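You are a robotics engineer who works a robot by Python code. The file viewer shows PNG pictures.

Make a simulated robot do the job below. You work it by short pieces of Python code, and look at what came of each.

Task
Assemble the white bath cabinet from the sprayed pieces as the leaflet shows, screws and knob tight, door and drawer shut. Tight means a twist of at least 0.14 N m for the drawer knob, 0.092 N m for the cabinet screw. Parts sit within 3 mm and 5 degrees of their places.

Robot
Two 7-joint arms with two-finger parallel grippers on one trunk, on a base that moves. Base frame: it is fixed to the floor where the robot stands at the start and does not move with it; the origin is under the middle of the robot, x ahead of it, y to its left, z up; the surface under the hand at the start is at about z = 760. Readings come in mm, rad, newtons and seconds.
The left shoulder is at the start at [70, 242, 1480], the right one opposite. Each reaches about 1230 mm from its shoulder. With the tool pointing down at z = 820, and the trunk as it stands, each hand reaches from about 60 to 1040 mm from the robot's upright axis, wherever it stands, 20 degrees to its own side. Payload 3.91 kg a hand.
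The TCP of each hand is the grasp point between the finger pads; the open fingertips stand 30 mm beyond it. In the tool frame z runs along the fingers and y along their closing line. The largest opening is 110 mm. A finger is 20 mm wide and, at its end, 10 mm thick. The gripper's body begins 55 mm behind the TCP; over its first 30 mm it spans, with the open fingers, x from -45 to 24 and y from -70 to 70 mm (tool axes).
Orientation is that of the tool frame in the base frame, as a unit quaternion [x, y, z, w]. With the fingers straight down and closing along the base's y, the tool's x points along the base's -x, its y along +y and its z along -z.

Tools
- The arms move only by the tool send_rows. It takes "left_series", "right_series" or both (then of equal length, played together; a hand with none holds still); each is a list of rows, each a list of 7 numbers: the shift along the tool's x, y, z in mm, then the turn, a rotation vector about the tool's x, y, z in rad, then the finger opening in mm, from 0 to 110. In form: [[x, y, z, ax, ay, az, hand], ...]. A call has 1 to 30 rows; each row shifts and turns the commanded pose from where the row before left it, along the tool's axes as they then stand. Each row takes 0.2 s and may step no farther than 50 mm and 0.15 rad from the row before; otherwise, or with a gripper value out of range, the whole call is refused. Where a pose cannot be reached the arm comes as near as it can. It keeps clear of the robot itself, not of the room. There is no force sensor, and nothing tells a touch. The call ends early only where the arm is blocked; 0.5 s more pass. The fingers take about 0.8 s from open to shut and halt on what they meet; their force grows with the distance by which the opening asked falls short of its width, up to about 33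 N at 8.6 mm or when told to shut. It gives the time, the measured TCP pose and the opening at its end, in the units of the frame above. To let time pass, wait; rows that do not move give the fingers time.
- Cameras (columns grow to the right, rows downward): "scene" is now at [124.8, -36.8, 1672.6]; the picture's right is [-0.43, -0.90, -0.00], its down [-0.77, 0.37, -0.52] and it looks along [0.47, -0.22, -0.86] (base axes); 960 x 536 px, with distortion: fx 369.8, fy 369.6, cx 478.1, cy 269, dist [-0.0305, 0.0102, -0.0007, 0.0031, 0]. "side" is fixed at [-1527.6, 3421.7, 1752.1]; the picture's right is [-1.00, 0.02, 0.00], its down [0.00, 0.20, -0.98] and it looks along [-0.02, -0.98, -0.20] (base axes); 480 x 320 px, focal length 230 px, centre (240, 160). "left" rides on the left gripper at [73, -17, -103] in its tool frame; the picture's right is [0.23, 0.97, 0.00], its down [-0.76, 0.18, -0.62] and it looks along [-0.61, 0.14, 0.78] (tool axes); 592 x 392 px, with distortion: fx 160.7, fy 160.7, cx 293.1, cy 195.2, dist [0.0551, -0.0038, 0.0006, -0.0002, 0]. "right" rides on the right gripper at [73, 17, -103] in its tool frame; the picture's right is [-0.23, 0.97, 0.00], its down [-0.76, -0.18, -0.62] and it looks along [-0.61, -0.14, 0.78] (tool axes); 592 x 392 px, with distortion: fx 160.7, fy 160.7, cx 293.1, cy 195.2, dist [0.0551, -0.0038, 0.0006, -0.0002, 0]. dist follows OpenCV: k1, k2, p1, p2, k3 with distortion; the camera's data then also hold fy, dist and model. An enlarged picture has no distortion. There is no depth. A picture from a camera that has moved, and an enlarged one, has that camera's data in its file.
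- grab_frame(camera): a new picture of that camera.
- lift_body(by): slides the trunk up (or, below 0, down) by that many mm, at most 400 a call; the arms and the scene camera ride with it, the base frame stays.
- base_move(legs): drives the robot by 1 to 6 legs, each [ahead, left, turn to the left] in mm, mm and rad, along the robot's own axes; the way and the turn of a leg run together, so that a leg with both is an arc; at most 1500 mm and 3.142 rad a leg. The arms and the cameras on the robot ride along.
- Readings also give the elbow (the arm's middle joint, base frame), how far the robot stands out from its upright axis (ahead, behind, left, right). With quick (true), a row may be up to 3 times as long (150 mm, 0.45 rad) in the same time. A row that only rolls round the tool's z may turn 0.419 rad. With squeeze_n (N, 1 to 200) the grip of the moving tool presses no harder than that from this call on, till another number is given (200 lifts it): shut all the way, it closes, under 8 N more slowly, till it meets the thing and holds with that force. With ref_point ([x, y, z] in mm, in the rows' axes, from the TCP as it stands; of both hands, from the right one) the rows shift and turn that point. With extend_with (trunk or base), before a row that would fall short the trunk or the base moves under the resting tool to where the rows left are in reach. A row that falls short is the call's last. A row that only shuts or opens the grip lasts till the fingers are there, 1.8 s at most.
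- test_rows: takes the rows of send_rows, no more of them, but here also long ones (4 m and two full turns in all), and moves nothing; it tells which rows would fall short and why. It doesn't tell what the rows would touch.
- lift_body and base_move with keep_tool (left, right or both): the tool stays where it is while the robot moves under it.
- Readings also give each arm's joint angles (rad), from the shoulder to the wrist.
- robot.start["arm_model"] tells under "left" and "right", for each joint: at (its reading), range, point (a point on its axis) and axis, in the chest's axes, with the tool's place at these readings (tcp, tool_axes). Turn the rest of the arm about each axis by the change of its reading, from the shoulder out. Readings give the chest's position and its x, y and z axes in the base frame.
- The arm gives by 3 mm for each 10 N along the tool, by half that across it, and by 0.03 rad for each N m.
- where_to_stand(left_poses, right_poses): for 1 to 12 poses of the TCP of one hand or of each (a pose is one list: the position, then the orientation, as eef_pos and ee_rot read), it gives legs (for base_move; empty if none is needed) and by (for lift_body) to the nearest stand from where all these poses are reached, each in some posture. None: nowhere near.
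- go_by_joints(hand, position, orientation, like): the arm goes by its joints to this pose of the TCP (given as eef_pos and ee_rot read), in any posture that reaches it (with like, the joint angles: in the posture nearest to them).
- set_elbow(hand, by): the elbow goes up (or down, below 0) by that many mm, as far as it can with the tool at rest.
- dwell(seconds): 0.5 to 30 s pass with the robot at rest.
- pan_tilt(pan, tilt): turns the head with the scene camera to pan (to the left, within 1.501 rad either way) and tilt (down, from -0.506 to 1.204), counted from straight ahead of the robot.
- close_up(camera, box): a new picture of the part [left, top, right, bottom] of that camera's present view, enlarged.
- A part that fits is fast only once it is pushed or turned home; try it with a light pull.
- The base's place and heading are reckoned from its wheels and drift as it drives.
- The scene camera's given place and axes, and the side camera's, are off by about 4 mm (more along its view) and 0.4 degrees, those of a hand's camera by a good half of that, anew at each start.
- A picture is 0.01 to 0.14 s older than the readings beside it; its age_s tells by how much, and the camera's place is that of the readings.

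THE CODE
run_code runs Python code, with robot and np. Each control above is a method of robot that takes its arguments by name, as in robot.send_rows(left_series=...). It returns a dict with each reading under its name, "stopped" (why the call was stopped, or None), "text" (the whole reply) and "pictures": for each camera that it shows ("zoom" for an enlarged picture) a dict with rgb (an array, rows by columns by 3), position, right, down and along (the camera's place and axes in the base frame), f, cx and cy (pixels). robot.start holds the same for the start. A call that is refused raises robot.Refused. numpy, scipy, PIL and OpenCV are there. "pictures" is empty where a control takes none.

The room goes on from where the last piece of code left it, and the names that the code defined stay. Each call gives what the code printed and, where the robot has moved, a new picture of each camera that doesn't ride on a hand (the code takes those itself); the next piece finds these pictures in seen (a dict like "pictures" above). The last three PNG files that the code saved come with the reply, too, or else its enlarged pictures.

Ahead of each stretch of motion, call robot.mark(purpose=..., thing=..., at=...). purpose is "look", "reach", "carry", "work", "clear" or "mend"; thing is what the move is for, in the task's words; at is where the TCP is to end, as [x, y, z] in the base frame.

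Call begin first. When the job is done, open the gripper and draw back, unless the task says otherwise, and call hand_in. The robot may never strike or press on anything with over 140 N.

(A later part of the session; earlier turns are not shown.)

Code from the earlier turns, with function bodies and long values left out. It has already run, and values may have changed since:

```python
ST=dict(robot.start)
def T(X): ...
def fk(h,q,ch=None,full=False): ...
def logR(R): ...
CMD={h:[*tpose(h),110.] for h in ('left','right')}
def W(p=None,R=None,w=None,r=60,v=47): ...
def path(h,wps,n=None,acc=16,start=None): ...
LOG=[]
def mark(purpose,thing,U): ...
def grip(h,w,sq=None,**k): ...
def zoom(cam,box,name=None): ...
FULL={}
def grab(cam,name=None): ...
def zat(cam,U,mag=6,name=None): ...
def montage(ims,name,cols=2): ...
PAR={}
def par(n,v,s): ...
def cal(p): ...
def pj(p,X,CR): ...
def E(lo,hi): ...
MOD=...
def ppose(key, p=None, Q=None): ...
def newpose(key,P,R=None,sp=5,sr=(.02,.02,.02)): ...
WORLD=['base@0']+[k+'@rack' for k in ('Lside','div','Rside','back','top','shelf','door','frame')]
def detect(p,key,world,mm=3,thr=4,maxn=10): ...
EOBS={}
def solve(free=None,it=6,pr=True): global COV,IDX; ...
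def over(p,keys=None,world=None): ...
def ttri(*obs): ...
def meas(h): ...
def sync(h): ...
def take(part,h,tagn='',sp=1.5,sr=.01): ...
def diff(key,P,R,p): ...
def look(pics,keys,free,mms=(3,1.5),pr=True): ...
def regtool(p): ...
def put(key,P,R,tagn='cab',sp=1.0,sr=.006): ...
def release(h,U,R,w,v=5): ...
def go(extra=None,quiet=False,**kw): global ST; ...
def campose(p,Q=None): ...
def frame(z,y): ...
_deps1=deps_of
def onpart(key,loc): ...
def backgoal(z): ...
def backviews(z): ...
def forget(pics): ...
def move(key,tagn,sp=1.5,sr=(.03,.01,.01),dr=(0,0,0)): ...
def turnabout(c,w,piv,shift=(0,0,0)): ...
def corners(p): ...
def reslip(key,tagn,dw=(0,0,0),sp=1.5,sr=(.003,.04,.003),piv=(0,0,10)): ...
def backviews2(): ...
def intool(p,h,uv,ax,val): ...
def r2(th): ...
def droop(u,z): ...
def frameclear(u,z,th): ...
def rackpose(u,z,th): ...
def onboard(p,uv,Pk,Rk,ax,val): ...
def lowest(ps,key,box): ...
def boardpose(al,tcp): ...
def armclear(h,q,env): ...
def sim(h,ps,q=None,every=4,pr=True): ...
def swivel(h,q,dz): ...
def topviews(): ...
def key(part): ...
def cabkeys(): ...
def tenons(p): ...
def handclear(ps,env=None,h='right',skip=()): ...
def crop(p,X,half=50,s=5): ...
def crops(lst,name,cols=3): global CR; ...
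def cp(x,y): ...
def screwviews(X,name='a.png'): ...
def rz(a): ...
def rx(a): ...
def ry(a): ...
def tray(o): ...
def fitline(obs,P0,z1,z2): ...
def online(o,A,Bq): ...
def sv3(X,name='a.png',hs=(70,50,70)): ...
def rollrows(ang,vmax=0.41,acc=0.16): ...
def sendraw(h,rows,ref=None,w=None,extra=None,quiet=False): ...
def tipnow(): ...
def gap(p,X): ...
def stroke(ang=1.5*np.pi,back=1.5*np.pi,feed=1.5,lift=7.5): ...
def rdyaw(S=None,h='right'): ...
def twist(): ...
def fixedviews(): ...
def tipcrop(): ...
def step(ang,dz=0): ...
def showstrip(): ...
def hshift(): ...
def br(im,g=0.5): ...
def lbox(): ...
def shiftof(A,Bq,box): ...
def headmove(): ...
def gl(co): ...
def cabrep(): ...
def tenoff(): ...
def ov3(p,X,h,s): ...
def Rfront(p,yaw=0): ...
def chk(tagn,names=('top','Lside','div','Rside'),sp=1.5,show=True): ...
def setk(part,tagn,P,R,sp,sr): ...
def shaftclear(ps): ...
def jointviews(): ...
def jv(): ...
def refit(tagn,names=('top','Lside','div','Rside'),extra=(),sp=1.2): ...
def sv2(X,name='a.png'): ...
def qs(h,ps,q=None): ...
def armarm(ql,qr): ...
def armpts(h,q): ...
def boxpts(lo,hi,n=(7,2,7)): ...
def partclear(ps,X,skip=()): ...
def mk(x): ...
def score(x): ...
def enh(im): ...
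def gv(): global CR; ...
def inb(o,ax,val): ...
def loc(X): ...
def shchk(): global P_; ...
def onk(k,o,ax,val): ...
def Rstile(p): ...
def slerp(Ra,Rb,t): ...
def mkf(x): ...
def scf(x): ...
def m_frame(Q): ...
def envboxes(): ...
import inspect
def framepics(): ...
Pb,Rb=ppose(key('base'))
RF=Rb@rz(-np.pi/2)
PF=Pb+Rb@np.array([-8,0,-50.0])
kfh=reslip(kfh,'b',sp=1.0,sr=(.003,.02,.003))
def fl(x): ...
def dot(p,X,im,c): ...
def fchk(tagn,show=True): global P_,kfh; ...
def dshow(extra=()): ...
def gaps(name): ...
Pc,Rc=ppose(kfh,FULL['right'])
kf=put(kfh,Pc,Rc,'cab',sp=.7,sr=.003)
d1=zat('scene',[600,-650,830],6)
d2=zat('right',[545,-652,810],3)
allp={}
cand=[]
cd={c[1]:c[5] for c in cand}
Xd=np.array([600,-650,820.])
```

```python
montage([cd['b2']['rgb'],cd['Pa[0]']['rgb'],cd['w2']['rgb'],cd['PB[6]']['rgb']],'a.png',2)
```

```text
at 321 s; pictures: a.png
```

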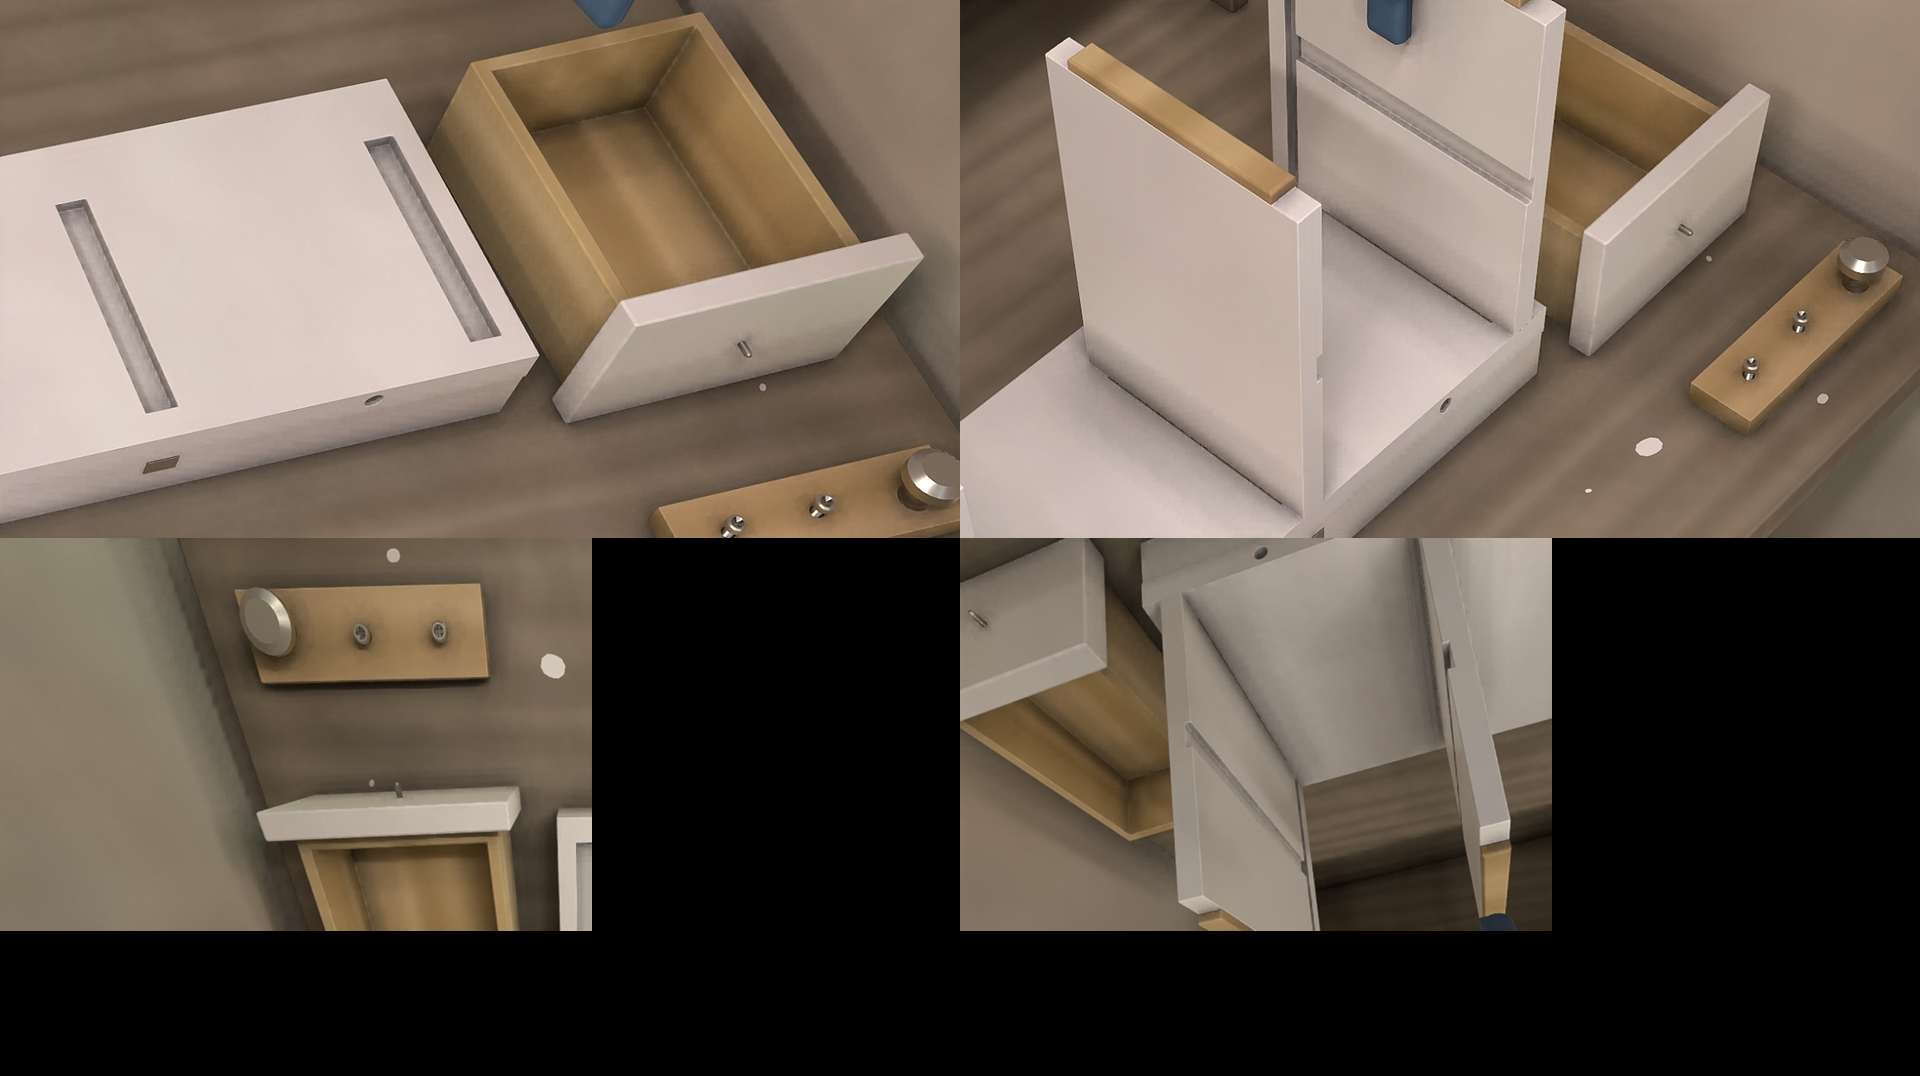

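```python
A_,B_,C_,D_=cd['b2'],cd['Pa[0]'],cd['w2'],cd['PB[6]']
print('TFL',ttri((A_,(636,326)),(B_,(645,244)),(C_,(509,264)),(D_,(122,105))))
print('TBL',ttri((A_,(624,299)),(B_,(625,232)),(C_,(510,292)),(D_,(145,128))))
print('TFR',ttri((A_,(923,257)),(B_,(809,95)),(C_,(258,275))))
print('TBR',ttri((A_,(907,233)),(B_,(792,84)),(C_,(266,302))))
print('BFL',ttri((A_,(568,421)),(B_,(629,355)),(C_,(518,250))))
print('BFR',ttri((A_,(836,356)),(B_,(786,210)),(C_,(320,256))))
print('box back right',ttri((A_,(702,13)),(D_,(171,302))))
print('stud tip',ttri((A_,(749,355)),(B_,(731,234)),(C_,(398,246)),(D_,(10,73))))
print('stud base',ttri((A_,(741,345)),(B_,(720,228)),(C_,(399,258)),(D_,(24,86))))
print('knob',ttri((A_,(934,471)),(B_,(904,253)),(C_,(265,83))))
```

```text
TFL (array([ 541.6, -584.2,  847.6]), [0.2, 0.4, 1.1, 1.4])
TBL (array([ 555.7, -584.9,  847. ]), [1.1, 0.9, 0.9, 0.4])
TFR (array([ 544.4, -728.8,  846.7]), [0.5, 0.3, 0.2])
TBR (array([ 558.1, -730.7,  845.1]), [0.5, 0.9, 0.5])
BFL (array([ 542.6, -585.5,  761.9]), [0.8, 0.4, 0.7])
BFR (array([ 541.7, -724. ,  768. ]), [1.1, 0.9, 1.8])
box back right (array([ 711.1, -714.6,  831.8]), [1.0, 1.0])
stud tip (array([ 535.3, -657.3,  803.9]), [0.5, 0.3, 0.6, 0.2])
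stud base (array([ 542.4, -657.8,  803. ]), [0.4, 0.4, 0.3, 0.5])
knob (array([ 460.5, -713.3,  798.1]), [1.2, 0.5, 0.7])
at 321 s; pictures: none, as the robot has not moved
```

```python
par('d_drawer',[145,85,14,125,3,72,156,7,6],[2,2,1,4,3,3,4,2,2])
def m_drawer(Q):
    Wp,Hp,t,bw,z0,z1,Lb,tw,tf=Q['d_drawer'];a=bw/2;y1=t+Lb
    bx=[([-Wp/2,0,0],[Wp/2,t,Hp]),([-a,t,z0],[-a+tw,y1,z1]),([a-tw,t,z0],[a,y1,z1]),([-a,t,z0],[a,t+tf,z1]),([-a,y1-tw,z0],[a,y1,z1]),([-a,t,z0],[a,y1,z0+5])]
    e=list(E(*bx[0]))
    for x in(-a,a): e+=[[[x,t,z1],[x,y1,z1]],[[x,t,z0],[x,y1,z0]],[[x,y1,z0],[x,y1,z1]],[[x-np.sign(x)*tw,t+tf,z1],[x-np.sign(x)*tw,y1-tw,z1]]]
    e+=[[[-a,y1,z1],[a,y1,z1]],[[-a,y1,z0],[a,y1,z0]],[[-a+tw,y1-tw,z1],[a-tw,y1-tw,z1]],[[-a+tw,t+tf,z1],[a-tw,t+tf,z1]]]
    return np.array(e,float),bx
MOD['drawer']=m_drawer
```

```text
at 321 s; pictures: none, as the robot has not moved
```

```python
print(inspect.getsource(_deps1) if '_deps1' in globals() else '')
kd='drawer@0';newpose(kd,np.array([542.3,-657,762.3]),rz(-np.pi/2+0.012),sp=3,sr=(.02,.02,.02))
dp=[cd[n] for n in ('b2','Pa[0]','w2','PB[6]','PICS[11]','Pa[1]','P8[2]')]+[d1,d2]
for p in dp: p.setdefault('world0',list(p.get('world',['base@0'])))
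def fitd(mm):
    for p in dp:
        regtool(p);par('n_%s_%d'%(p['cam'],p['shot']),[0]*6,np.array([.4]*3+[.0007]*3))
        w=[k for k in p['world0'] if k in PAR]+[kd]
        if p is d1 or p is d2: w=WORLD+[kd]
        I,UV=detect(p,kd,w,mm);p['w_d']=w
        if len(I): EOBS[(id(p),kd)]=(p,kd,I,UV)
    solve([kd,'d_drawer'],it=4)
for mm in (4,3,2,1.2): fitd(mm)
print(PAR['d_drawer'].round(1),ppose(kd)[0],PAR[kd][3:])
montage([over(p,[kd],p['w_d']) for p in dp[:4]],'a.png',2)
```

```text
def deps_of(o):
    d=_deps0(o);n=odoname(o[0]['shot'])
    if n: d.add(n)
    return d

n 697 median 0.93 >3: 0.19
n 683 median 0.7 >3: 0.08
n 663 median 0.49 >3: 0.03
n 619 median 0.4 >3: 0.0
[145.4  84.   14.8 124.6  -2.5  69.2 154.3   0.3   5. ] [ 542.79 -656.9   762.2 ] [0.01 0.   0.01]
at 321 s; pictures: a.png
```

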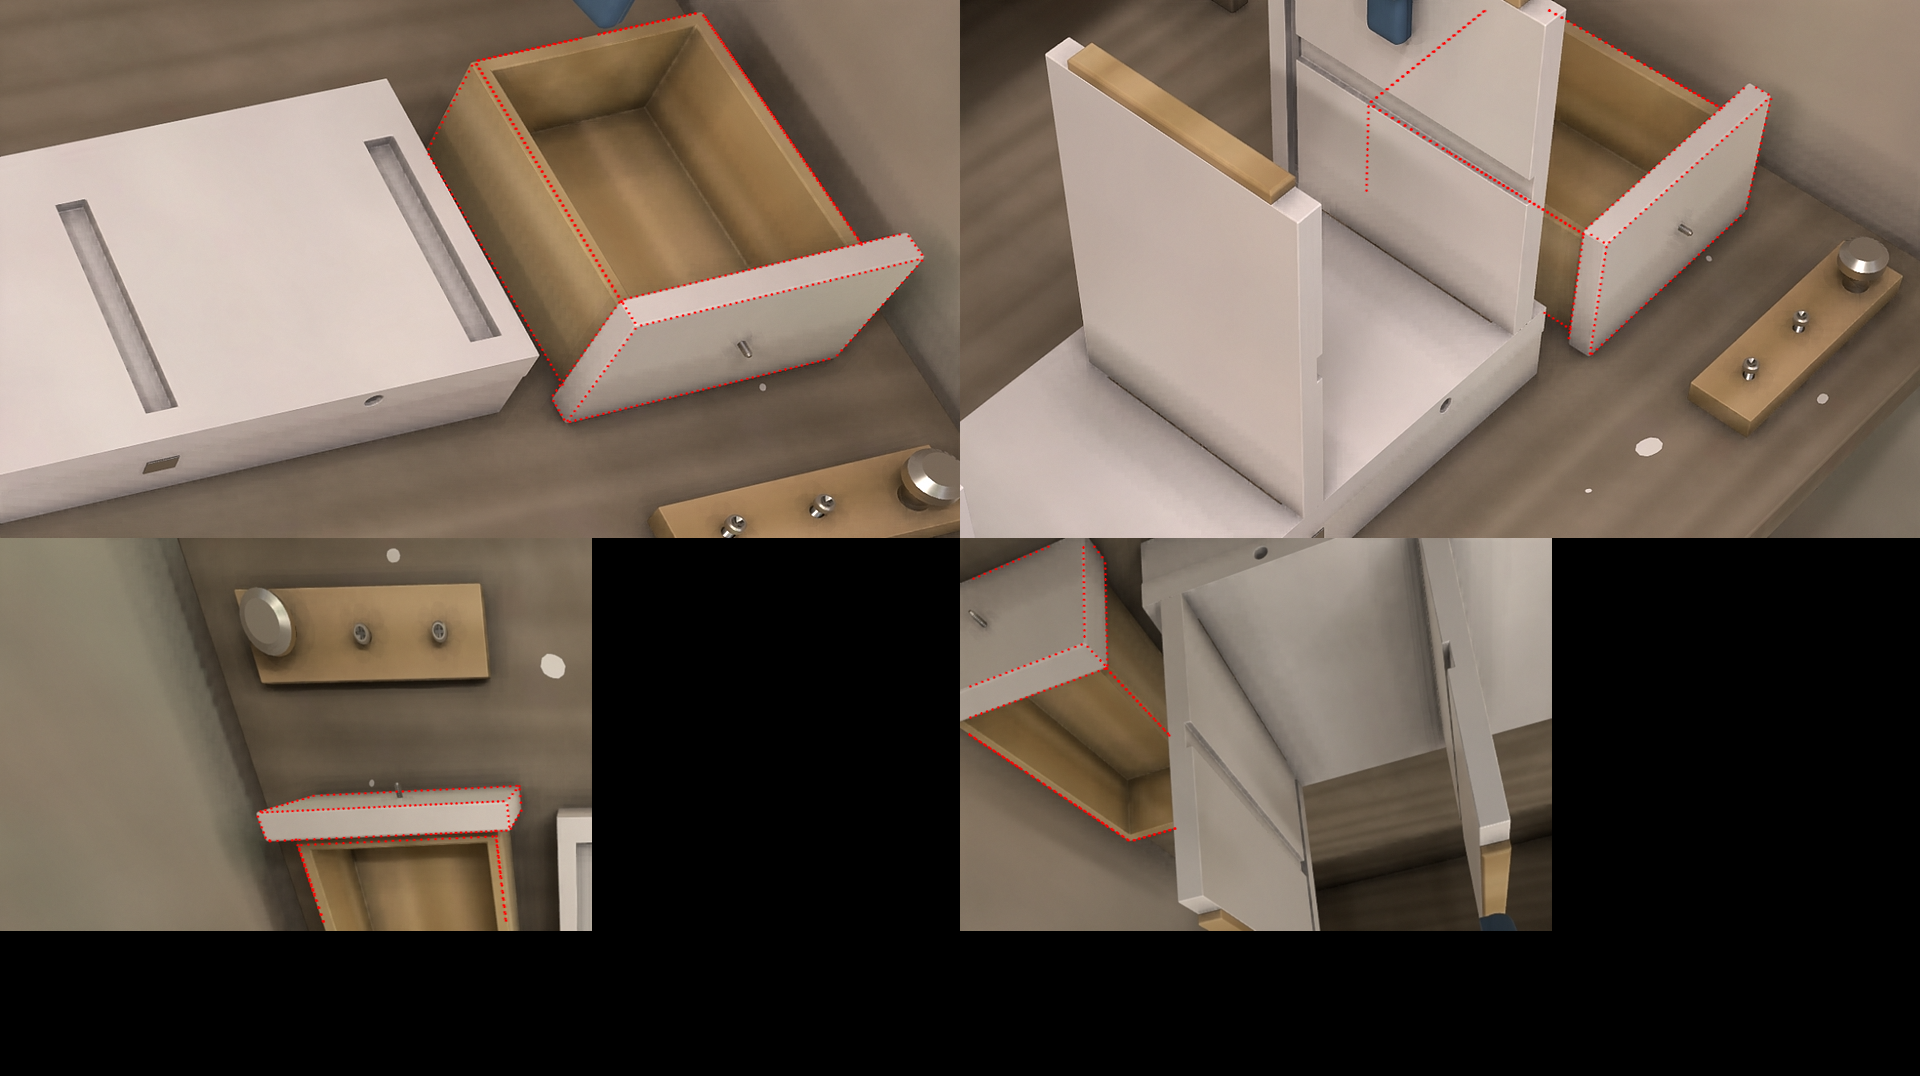

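```python
for p in dp: EOBS.pop((id(p),kd),None)
PAR.pop('d_drawer');par('d_drawer',[145,84.5,14.5,128,0.5,70,154,6,6],[1,1,1,2,1.5,2,3,.3,1])
newpose(kd,np.array([542.6,-657,762.3]),rz(-np.pi/2+0.012),sp=1,sr=(.01,.003,.02))
dp[1]['world0']=['base@0','Rside@s9','div@s9'];dp[3]['world0']=['base@0','Rside@s9']
for mm in (2,2,1.2,1): fitd(mm)
print(PAR['d_drawer'].round(1),ppose(kd)[0],PAR[kd][3:].round(4)*1000)
montage([over(p,[kd],p['w_d']) for p in (dp[0],dp[1],dp[2],dp[3],dp[4],dp[5])],'a.png',2)
print(PAR['d_frame'].round(1),PAR['d_door'].round(1))
```

```text
n 584 median 0.59 >3: 0.04
n 595 median 0.59 >3: 0.05
n 648 median 0.4 >3: 0.0
n 673 median 0.38 >3: 0.0
[144.8  84.3  14.7 125.9  -1.1  67.5 154.9   7.2   5.2] [ 542.77 -657.14  762.3 ] [-1.6  0.8  3.2]
[ 399.8   15.6  267.9 -165.9    5.    34.7  165.7   49.7  133.5  157.7  239.5    6.     6.     5.    38. ] [189.7  14.8 185. ]
at 321 s; pictures: a.png
```

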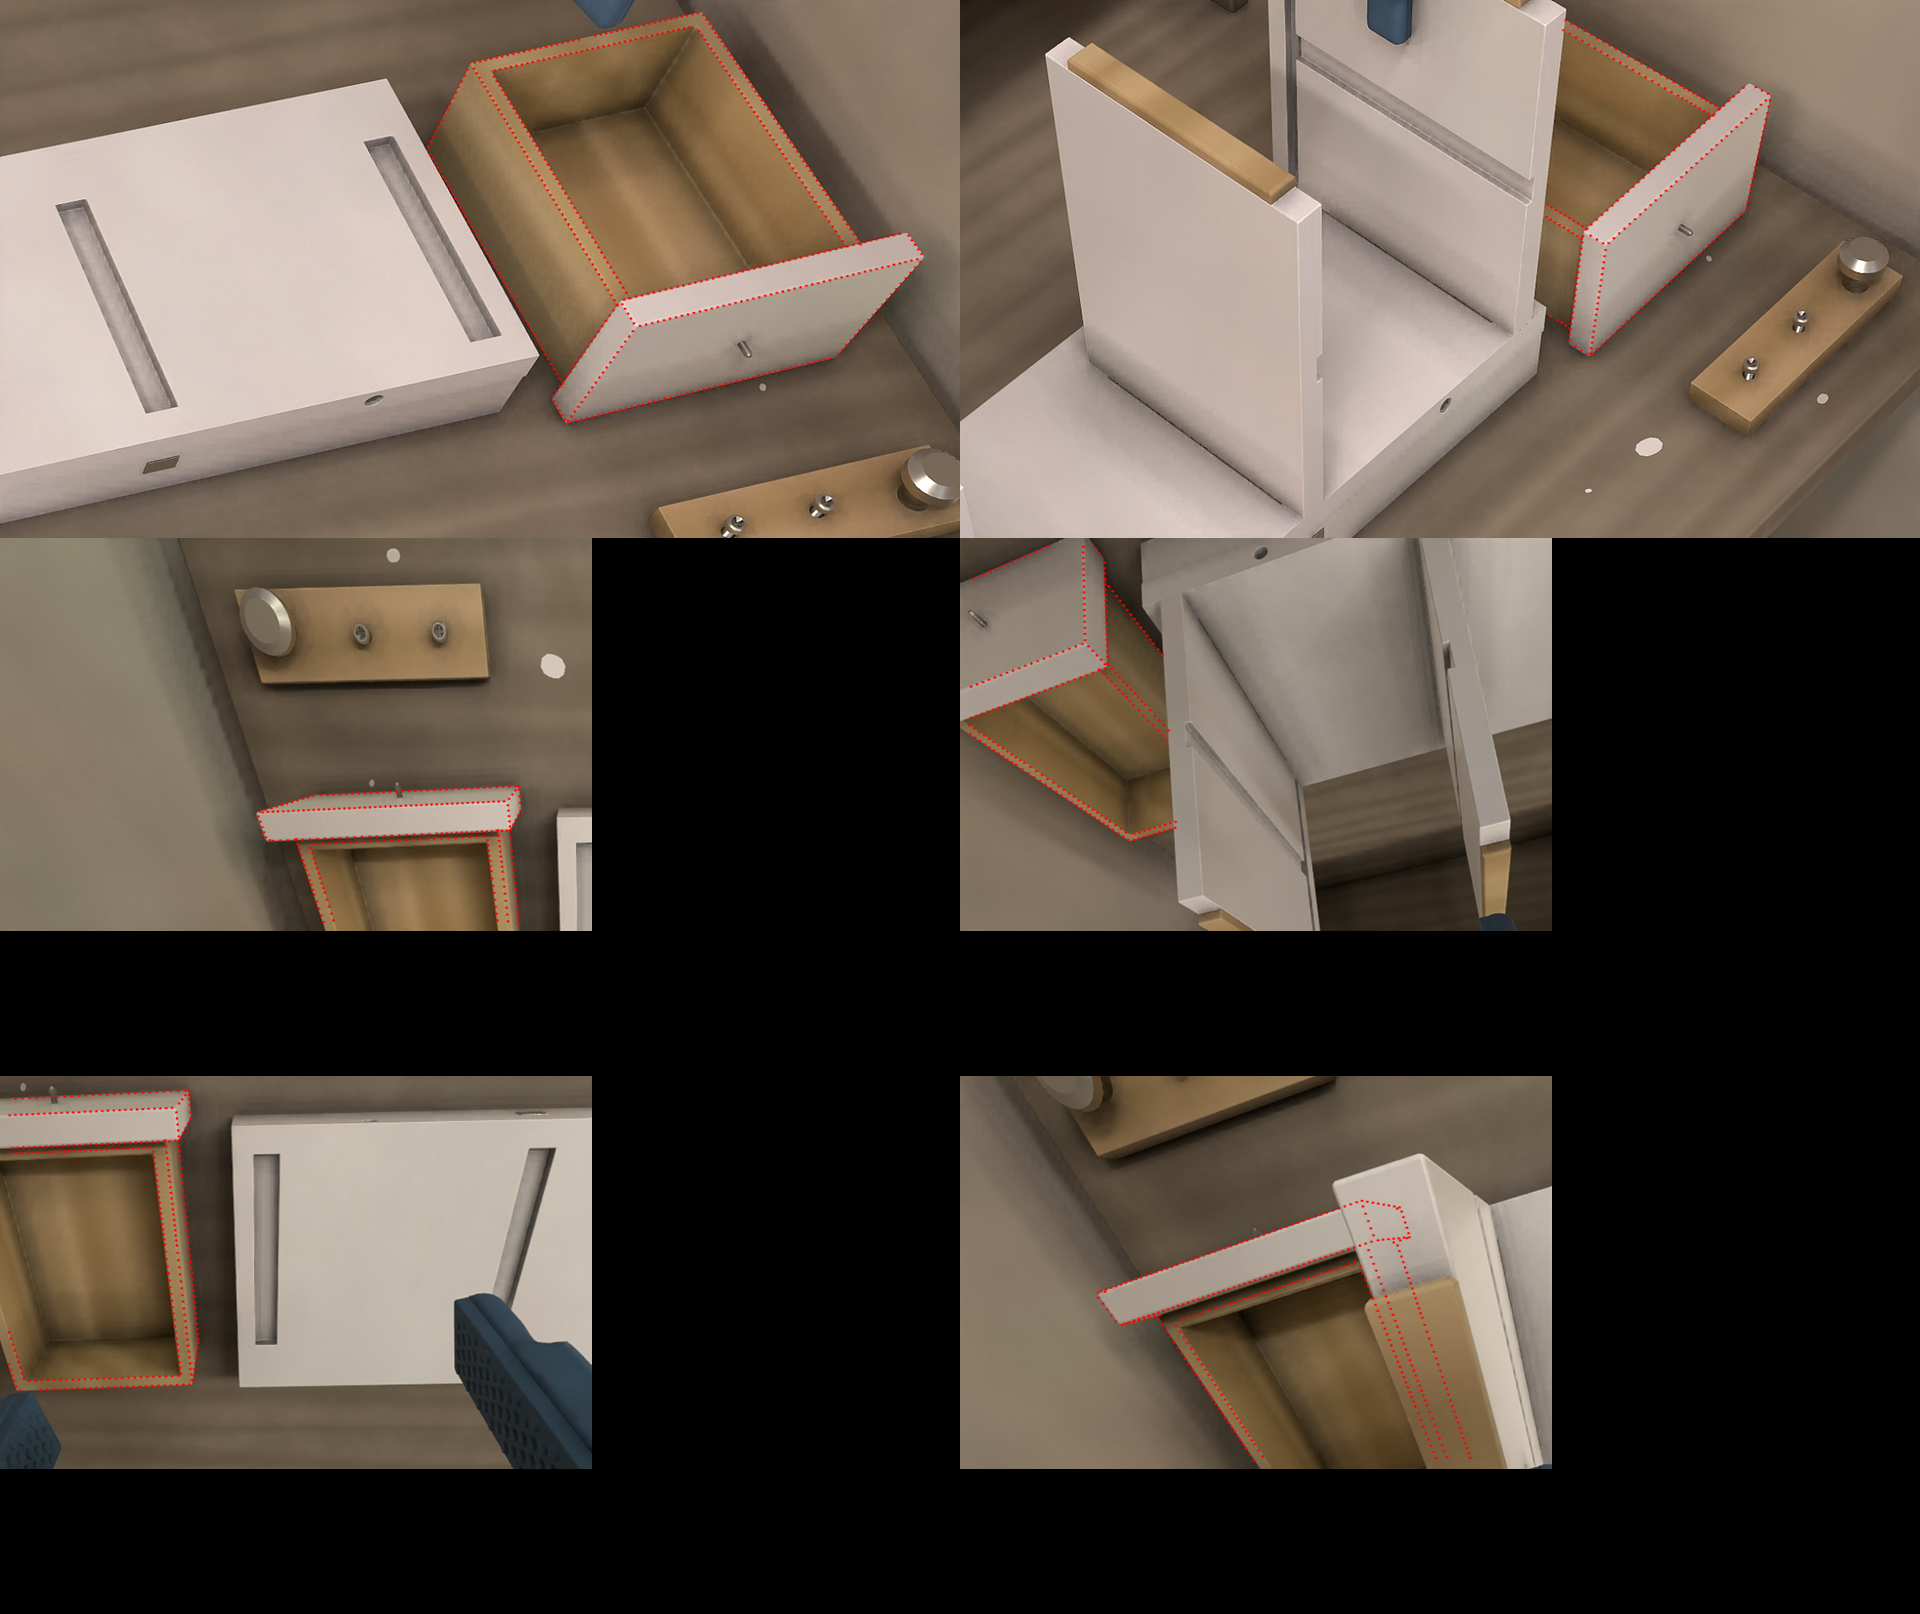

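```python
WORLD.append(kd)
Pd,Rd=ppose(kd);print(Pd,logR(Rd))
RDL=frame([0,0,-1],[0,-1,0])   # tool in the drawer's axes: down, closing along the depth
print(RDL.round(2))
Rgd=Rd@RDL;Gd=Pd+Rd@np.array([-8,9.9,77.]);print(Gd,Rgd.round(2))
U0,R0_=meas('right')
back=U0-R0_[:,2]*50
wps=[W(back,R0_,50,v=25,r=25),W([480,-520,1040],slerp(R0_,Rgd,0.5),50,r=70),W(Gd+[-12,0,130],Rgd,50,r=40,v=40),W(Gd+[0,0,65],Rgd,44,v=25)]
ps=path('right',wps,start=[U0,R0_,50]);print(len(ps))
q,_,_,_=sim('right',ps,every=3);print(handclear(ps[2:]))
ps2=path('right',[W(Gd,Rgd,44)],start=ps[-1]);q,_,_,_=sim('right',ps2,q=q,every=9);print(handclear(ps2,skip=('drawer',)))
Pfc,Rfc=ppose(kf);PD=Pfc+Rfc@np.array([100.2,-7.8-14.7,158.5]);RD=Rfc
Gin=PD+RD@np.array([-8,9.9,77.]);Rin=RD@RDL;print(Gin)
ps3=path('right',[W(Gd+[0,3,60],Rgd,r=30),W([365,-645,1000],Rin,r=70),W(Gin+[-175,0,5],Rin,r=20),W(Gin+[-32,0,2],Rin)],start=ps2[-1]);q,_,_,_=sim('right',ps3,q=q,every=3)
```

```text
[ 542.77 -657.14  762.3 ] [-0.   -0.   -1.56]
[[ 1.  0.  0.]
 [ 0. -1.  0.]
 [ 0.  0. -1.]]
[ 552.61 -648.86  839.28] [[ 0.02 -1.   -0.  ]
 [-1.   -0.02 -0.  ]
 [ 0.    0.   -1.  ]]
21
2 [ 499. -387.  995.] [ 0.77  1.24 -1.4   2.06  0.24 -0.55  1.05] elb [ -59. -594. 1334.] wr [ 347. -387. 1127.] (46, 'upper-win') 
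5 [ 490. -447. 1015.] [ 1.14  1.31 -1.72  1.98  0.92 -0.44  0.2 ] elb [ -56. -609. 1403.] wr [ 363. -469. 1169.] (31, 'upper-win') 
8 [ 483. -508. 1033.] [ 1.33  1.32 -1.83  1.87  1.46 -0.62 -0.59] elb [ -52. -612. 1432.] wr [ 388. -539. 1206.] (28, 'upper-win') 
11 [ 498. -558. 1019.] [ 1.36  1.24 -1.84  1.71  1.6  -0.81 -1.02] elb [ -12. -613. 1429.] wr [ 435. -586. 1205.] (27, 'upper-win') 
14 [ 520. -604.  994.] [ 1.37  1.14 -1.86  1.54  1.61 -0.96 -1.33] elb [  43. -609. 1420.] wr [ 486. -620. 1188.] (31, 'upper-win') 
17 [ 542. -646.  958.] [ 1.36  1.03 -1.9   1.36  1.58 -1.04 -1.6 ] elb [ 100. -597. 1404.] wr [ 531. -644. 1155.] (43, 'upper-win') 
20 [ 553. -649.  904.] [ 1.29  0.96 -1.9   1.25  1.59 -0.99 -1.64] elb [ 130. -584. 1376.] wr [ 544. -645. 1101.] (56, 'upper-win') 
right min clearance (27, 'upper-win') max err 0.0 limit margin 0.45
(1, 'frame@cab', 8)
4 [ 553. -649.  839.] [ 1.21  0.89 -1.9   1.13  1.62 -0.92 -1.69] elb [ 153. -568. 1339.] wr [ 544. -645. 1036.] (39, 'fore-frame@cab') 
right min clearance (39, 'fore-frame@cab') max err 0.001 limit margin 0.66
(39, 'wall', 0)
[ 536.6  -450.76  997.1 ]
2 [ 542. -646.  901.] [ 1.29  0.97 -1.91  1.27  1.58 -0.98 -1.63] elb [ 122. -587. 1377.] wr [ 533. -642. 1098.] (53, 'upper-win') 
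5 [ 427. -645.  967.] [ 1.38  1.23 -1.94  1.58  1.49 -1.02 -1.55] elb [  -6. -613. 1427.] wr [ 419. -642. 1164.] (27, 'upper-win') 
8 [ 363. -557. 1001.] [ 1.41  1.36 -1.95  1.89  1.35 -1.07 -1.35] elb [ -76. -611. 1445.] wr [ 355. -554. 1198.] (29, 'upper-win') 
11 [ 396. -451. 1001.] [ 1.4   1.26 -1.96  2.01  1.27 -1.1  -1.1 ] elb [ -21. -614. 1434.] wr [ 388. -448. 1198.] (26, 'upper-win') 
14 [ 497. -451.  999.] [ 1.41  1.09 -1.92  1.83  1.35 -1.12 -1.13] elb [  72. -605. 1423.] wr [ 489. -448. 1196.] (35, 'upper-win') 
15 [ 505. -451.  999.] [ 1.41  1.08 -1.92  1.82  1.36 -1.12 -1.13] elb [  78. -604. 1422.] wr [ 496. -448. 1196.] (36, 'upper-win') 
right min clearance (26, 'upper-win') max err 0.0 limit margin 0.48
at 321 s; pictures: none, as the robot has not moved
```

```python
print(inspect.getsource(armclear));print(type(LOG[-1]),list(LOG[-1].keys()) if isinstance(LOG[-1],dict) else LOG[-1])
print([e for e in envboxes() if e[0] in('wall','win')])
```

```text
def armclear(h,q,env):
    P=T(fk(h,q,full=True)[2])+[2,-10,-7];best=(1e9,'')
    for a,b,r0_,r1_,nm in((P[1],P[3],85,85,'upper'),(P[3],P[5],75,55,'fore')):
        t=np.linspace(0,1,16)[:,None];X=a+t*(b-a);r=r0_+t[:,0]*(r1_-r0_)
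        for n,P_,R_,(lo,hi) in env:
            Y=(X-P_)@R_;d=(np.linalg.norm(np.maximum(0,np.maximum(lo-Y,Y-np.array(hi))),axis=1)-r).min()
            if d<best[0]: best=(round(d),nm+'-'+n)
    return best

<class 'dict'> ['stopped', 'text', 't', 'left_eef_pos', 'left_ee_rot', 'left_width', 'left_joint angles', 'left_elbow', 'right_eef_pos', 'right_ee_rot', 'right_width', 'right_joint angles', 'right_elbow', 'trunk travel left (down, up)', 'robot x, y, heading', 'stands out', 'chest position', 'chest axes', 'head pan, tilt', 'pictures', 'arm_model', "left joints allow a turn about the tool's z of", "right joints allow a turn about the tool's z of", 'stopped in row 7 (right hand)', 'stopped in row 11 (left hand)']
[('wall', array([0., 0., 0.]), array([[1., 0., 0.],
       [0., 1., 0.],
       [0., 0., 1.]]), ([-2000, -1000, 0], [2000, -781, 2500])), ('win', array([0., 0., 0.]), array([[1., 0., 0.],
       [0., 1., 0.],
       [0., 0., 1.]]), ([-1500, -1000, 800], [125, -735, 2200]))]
at 321 s; pictures: none, as the robot has not moved
```

```python
rows=[]
for i,l in enumerate(LOG):
    if 'right_elbow' in l:
        e=T(l['right_elbow']);rows.append((round(e[1]),i,l['t'],e.round(),l['stopped'],np.round(l.get('robot x, y, heading',0),2)))
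rows.sort(key=lambda a:a[0])
for r_ in rows[:14]: print(r_)
print(ST['robot x, y, heading'],ST['chest position'],T(ST['chest position']))
print(T(fk('right',np.array(ST['right_joint angles']),full=True)[2]).round(),T(ST['right_elbow']))
```

```text
(-670, 15, 31.1, array([ 100., -670., 1169.]), 'stopped in row 7 (right hand): the arm was blocked; the commanded pose is now the measured one', array([-3.3, -0.9, -0. ]))
(-669, 1, 4.7, array([ 101., -669., 1167.]), None, array([-3.3, -0.9, -0. ]))
(-669, 2, 5.5, array([ 101., -669., 1167.]), None, array([-3.3, -0.9, -0. ]))
(-668, 3, 10.1, array([ 100., -668., 1170.]), None, array([-3.3, -0.9, -0. ]))
(-668, 4, 11.6, array([ 100., -668., 1170.]), None, array([-3.3, -0.9, -0. ]))
(-668, 5, 12.7, array([ 102., -668., 1167.]), None, array([-3.3, -0.9, -0. ]))
(-668, 9, 19.4, array([ 101., -668., 1169.]), None, array([-3.3, -0.9, -0. ]))
(-668, 10, 20.7, array([ 101., -668., 1169.]), None, array([-3.3, -0.9, -0. ]))
(-668, 11, 21.5, array([ 101., -668., 1169.]), None, array([-3.3, -0.9, -0. ]))
(-668, 13, 28.3, array([ 101., -668., 1173.]), None, array([-3.3, -0.9, -0. ]))
(-668, 14, 29.4, array([ 101., -668., 1173.]), None, array([-3.3, -0.9, -0. ]))
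(-666, 7, 15.1, array([ 102., -666., 1167.]), None, array([-3.3, -0.9, -0. ]))
(-666, 8, 16.1, array([ 102., -666., 1167.]), None, array([-3.3, -0.9, -0. ]))
(-665, 0, 2.9, array([  98., -665., 1169.]), None, array([-3.3, -0.9, -0. ]))
[37.7, 166.7, -0.574] [46.1, 166.6, 1480.4] [  11.06  172.51 1480.4 ]
[[  12.    7. 1481.]
 [ -19.  -74. 1481.]
 [ -26. -227. 1428.]
 [ -12. -579. 1286.]
 [ 126. -533. 1209.]
 [ 396. -370. 1085.]
 [ 438. -370. 1050.]] [ -14.93 -581.85 1286.6 ]
at 321 s; pictures: none, as the robot has not moved
```

```python
wps=[W(back+[-8,0,0],R0_,50,v=25,r=25),W([452,-540,1015],slerp(R0_,Rgd,0.55),50,r=80),W(Gd+[-22,-4,125],Rgd,50,r=40,v=42),W(Gd+[0,0,60],Rgd,44,v=25)]
ps=path('right',wps,start=[U0,R0_,50]);print(len(ps))
q,c_,e_,m_=sim('right',ps,pr=False);print(c_,e_,m_)
print([handclear([p],skip=('drawer@',))[:2] for p in ps])
```

```text
21
27 0.00030004691809414085 0.4384388060875555
[(0, 'frame@cab'), (0, 'frame@cab'), (12, 'frame@cab'), (16, 'frame@cab'), (19, 'frame@cab'), (22, 'frame@cab'), (25, 'frame@cab'), (28, 'frame@cab'), (32, 'frame@cab'), (34, 'frame@cab'), (31, 'frame@cab'), (25, 'frame@cab'), (25, 'frame@cab'), (33, 'frame@cab'), (38, 'frame@cab'), (36, 'frame@cab'), (40, 'frame@cab'), (38, 'wall'), (35, 'drawer'), (14, 'drawer'), (7, 'drawer')]
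at 321 s; pictures: none, as the robot has not moved
```

```python
mark('clear','face frame',back)
release('right',CMD['right'][0]+Rb@np.array([3.2,-0.5,-0.8]),CMD['right'][1],50,v=4)
sync('right')
wps=[W(back+[-18,0,-4],R0_,50,v=25,r=25),W([445,-545,1012],slerp(R0_,Rgd,0.55),50,r=80),W(Gd+[-22,-4,125],Rgd,50,r=40,v=42),W(Gd+[0,0,60],Rgd,44,v=25)]
ps=path('right',wps)
mark('reach','drawer',Gd)
go(right=ps)
grab('right');P_=[zoom('right',[100,0,500,270]),zoom('right',[150,60,450,260]),zat('scene',[560,-660,830],6)]
kd=move(kd,'1',sp=1,sr=(.003,.003,.005))
look(P_,[kd],[kd,'d_drawer'],mms=(3,1.5,0.8));print(ppose(kd)[0],PAR[kd][3:]*1000,PAR['d_drawer'].round(1))
montage([over(p,[kd]) for p in P_],'a.png',2)
```

```text
t 322.3 rows 3
right at [ 539.4 -378.9  959.5] err [ 1.  -1.5 -0.5] mrad [-1.  3. -0.] read-cam [ 8.7  5.7 -0.4] w 50.2 q [ 0.75  1.11 -1.38  1.95  0.19 -0.56  1.1 ] elb [ -15. -580. 1286.]
t 326.9 rows 21
right at [ 551.2 -647.5  897.9] err [-1.4  1.4 -1.4] mrad [ 5. -2. -2.] read-cam [13.9  6.1 -0.1] w 44.5 q [ 1.32  0.92 -1.96  1.22  1.63 -0.96 -1.66] elb [ 146. -582. 1373.]
n 938 median 0.34 >3: 0.0
[ 543.06 -657.27  762.3 ] [-0.62  0.82  0.31] [144.9  84.3  14.7 126.3  -0.8  67.5 154.9   7.5   5.2]
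at 327 s; pictures: scene, side, a.png
```

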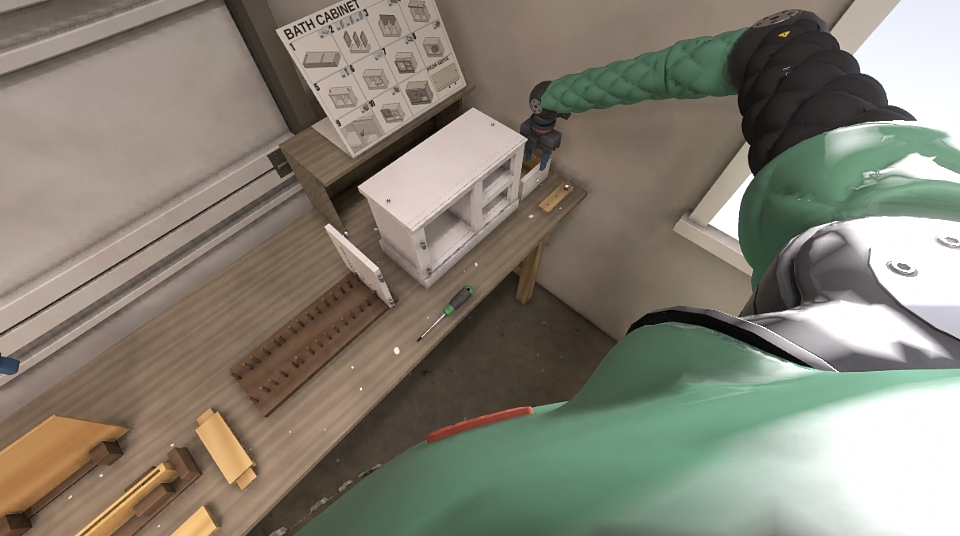

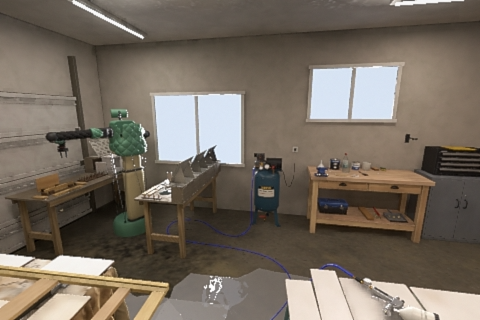

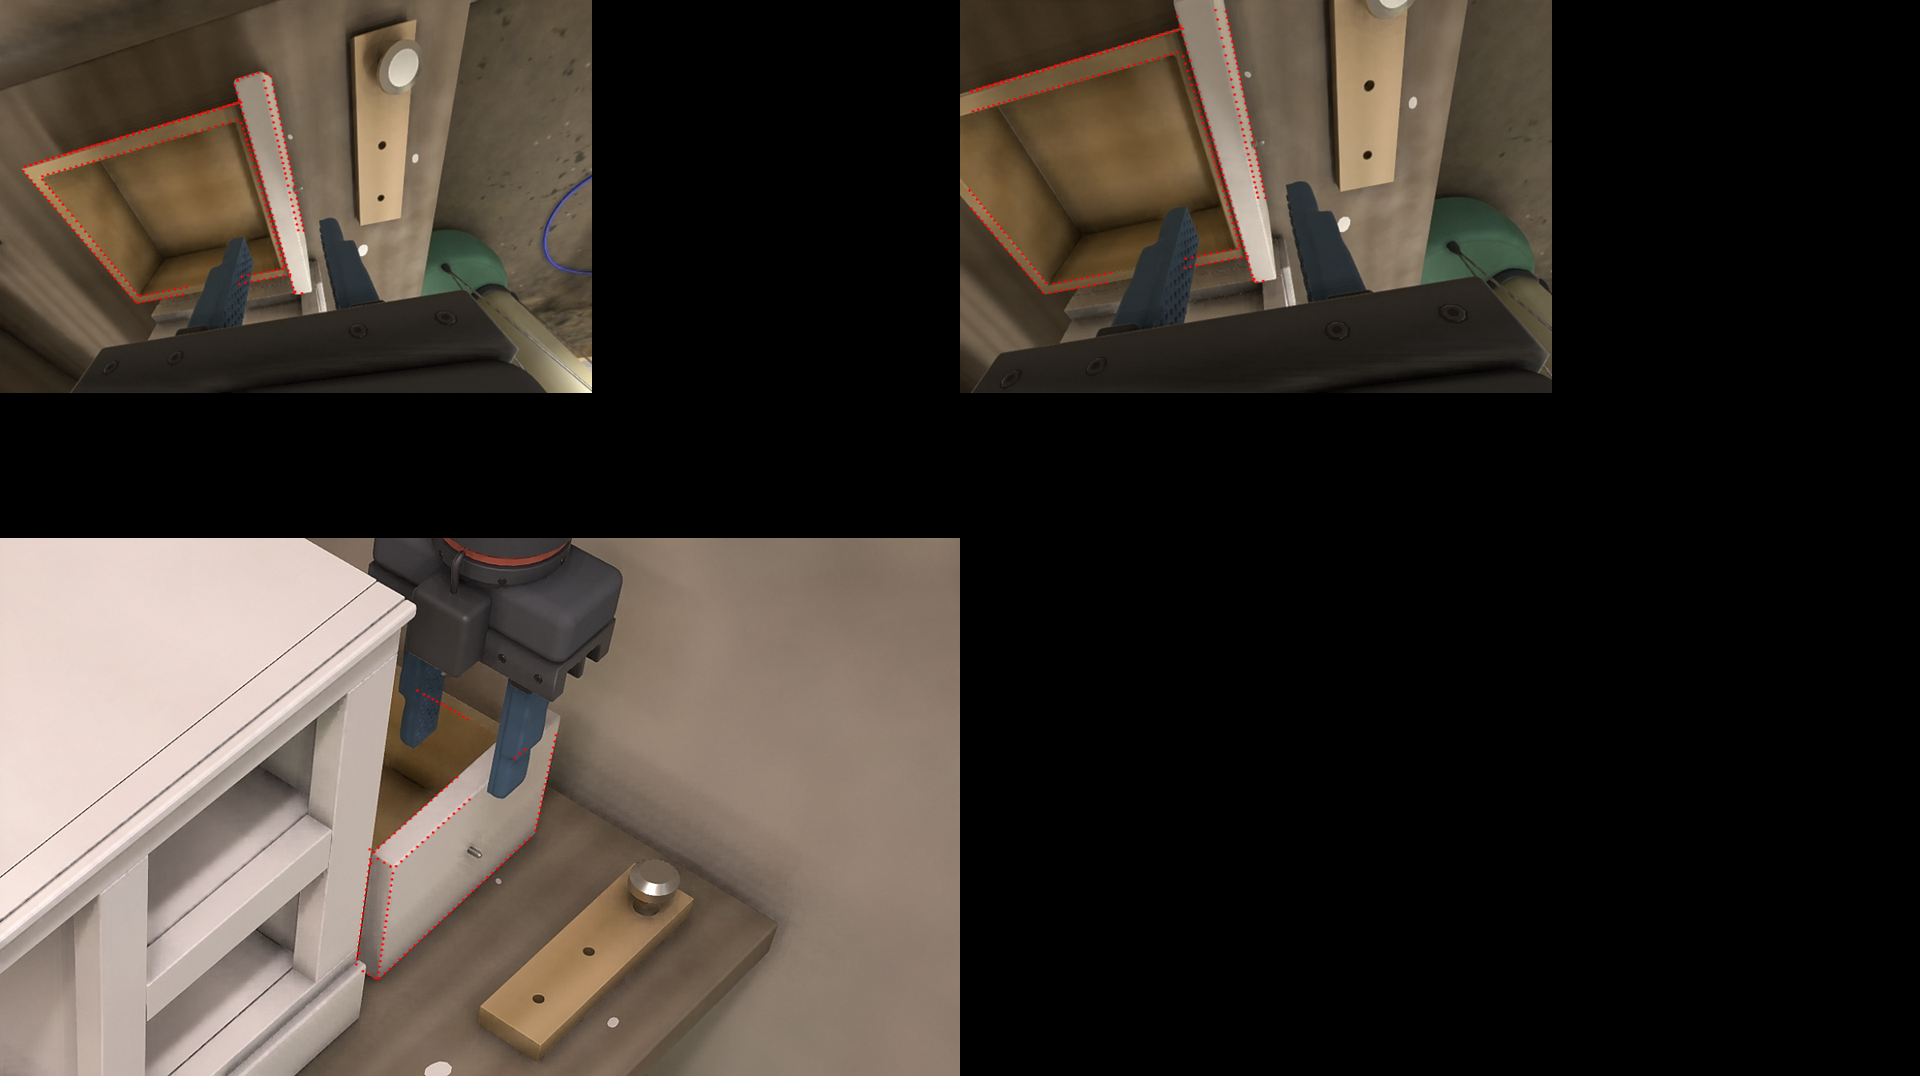

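```python
KN=[zat('right',[460.5,-713.3,790],6),zat('scene',[460.5,-713.3,790],6)]
for p in KN: regtool(p)
Pfc,Rfc=ppose(kf)
FP=[zat('scene',Pfc+Rfc@np.array(x,float),6) for x in ([-150,0,210],[110,0,200],[-150,0,70],[110,0,70])]
kf=move(kf,'cab2',sp=0.8,sr=(.002,.003,.003))
look(FP,[kf],[kf],mms=(1.5,0.8));diff(kf,PF,RF,FP[0])
sync('right');Pd,Rd=ppose(kd);Rgd=Rd@RDL;Gd=Pd+Rd@np.array([-8,9.9,77.])
go(right=path('right',[W(Gd,Rgd,38,v=25)]))
grip('right',0,sq=200)
grab('right');P_=[zoom('right',[0,0,400,270]),zoom('right',[150,30,450,230]),zat('scene',[560,-660,830],6)]
kdh=take('drawer','right');look(P_,[kdh],[kdh],mms=(3,1.5,0.8));diff(kdh,Pd,Rd,P_[0])
montage([over(p,[kdh]) for p in P_]+[over(FP[1],[kf])],'a.png',2)
```

```text
n 840 median 0.33 >3: 0.0
part - goal [ 1.    0.23 -1.16] mrad [-3.1  1.9  1.7]
t 328.3 rows 4
right at [ 553.  -649.2  840.9] err [ 0.1 -0.2  1.6] mrad [-0.  3. -6.] read-cam [14.6  5.8 -1.3] w 41.8 q [ 1.23  0.85 -1.95  1.1   1.64 -0.91 -1.7 ] elb [ 173. -565. 1340.]
t 328.8 rows 1
right at [ 554.1 -650.4  840. ] err [ 1.2 -1.5  0.8] mrad [-3.  1.  3.] read-cam [14.   6.7 -0.9] w 22.9 q [ 1.23  0.85 -1.94  1.1   1.64 -0.9  -1.7 ] elb [ 170. -563. 1342.]
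n 201 median 0.33 >3: 0.0
part - goal [ 1.33 -0.08 -0.84] mrad [-0.  -4.1  4.9]
at 329 s; pictures: scene, side, a.png
```

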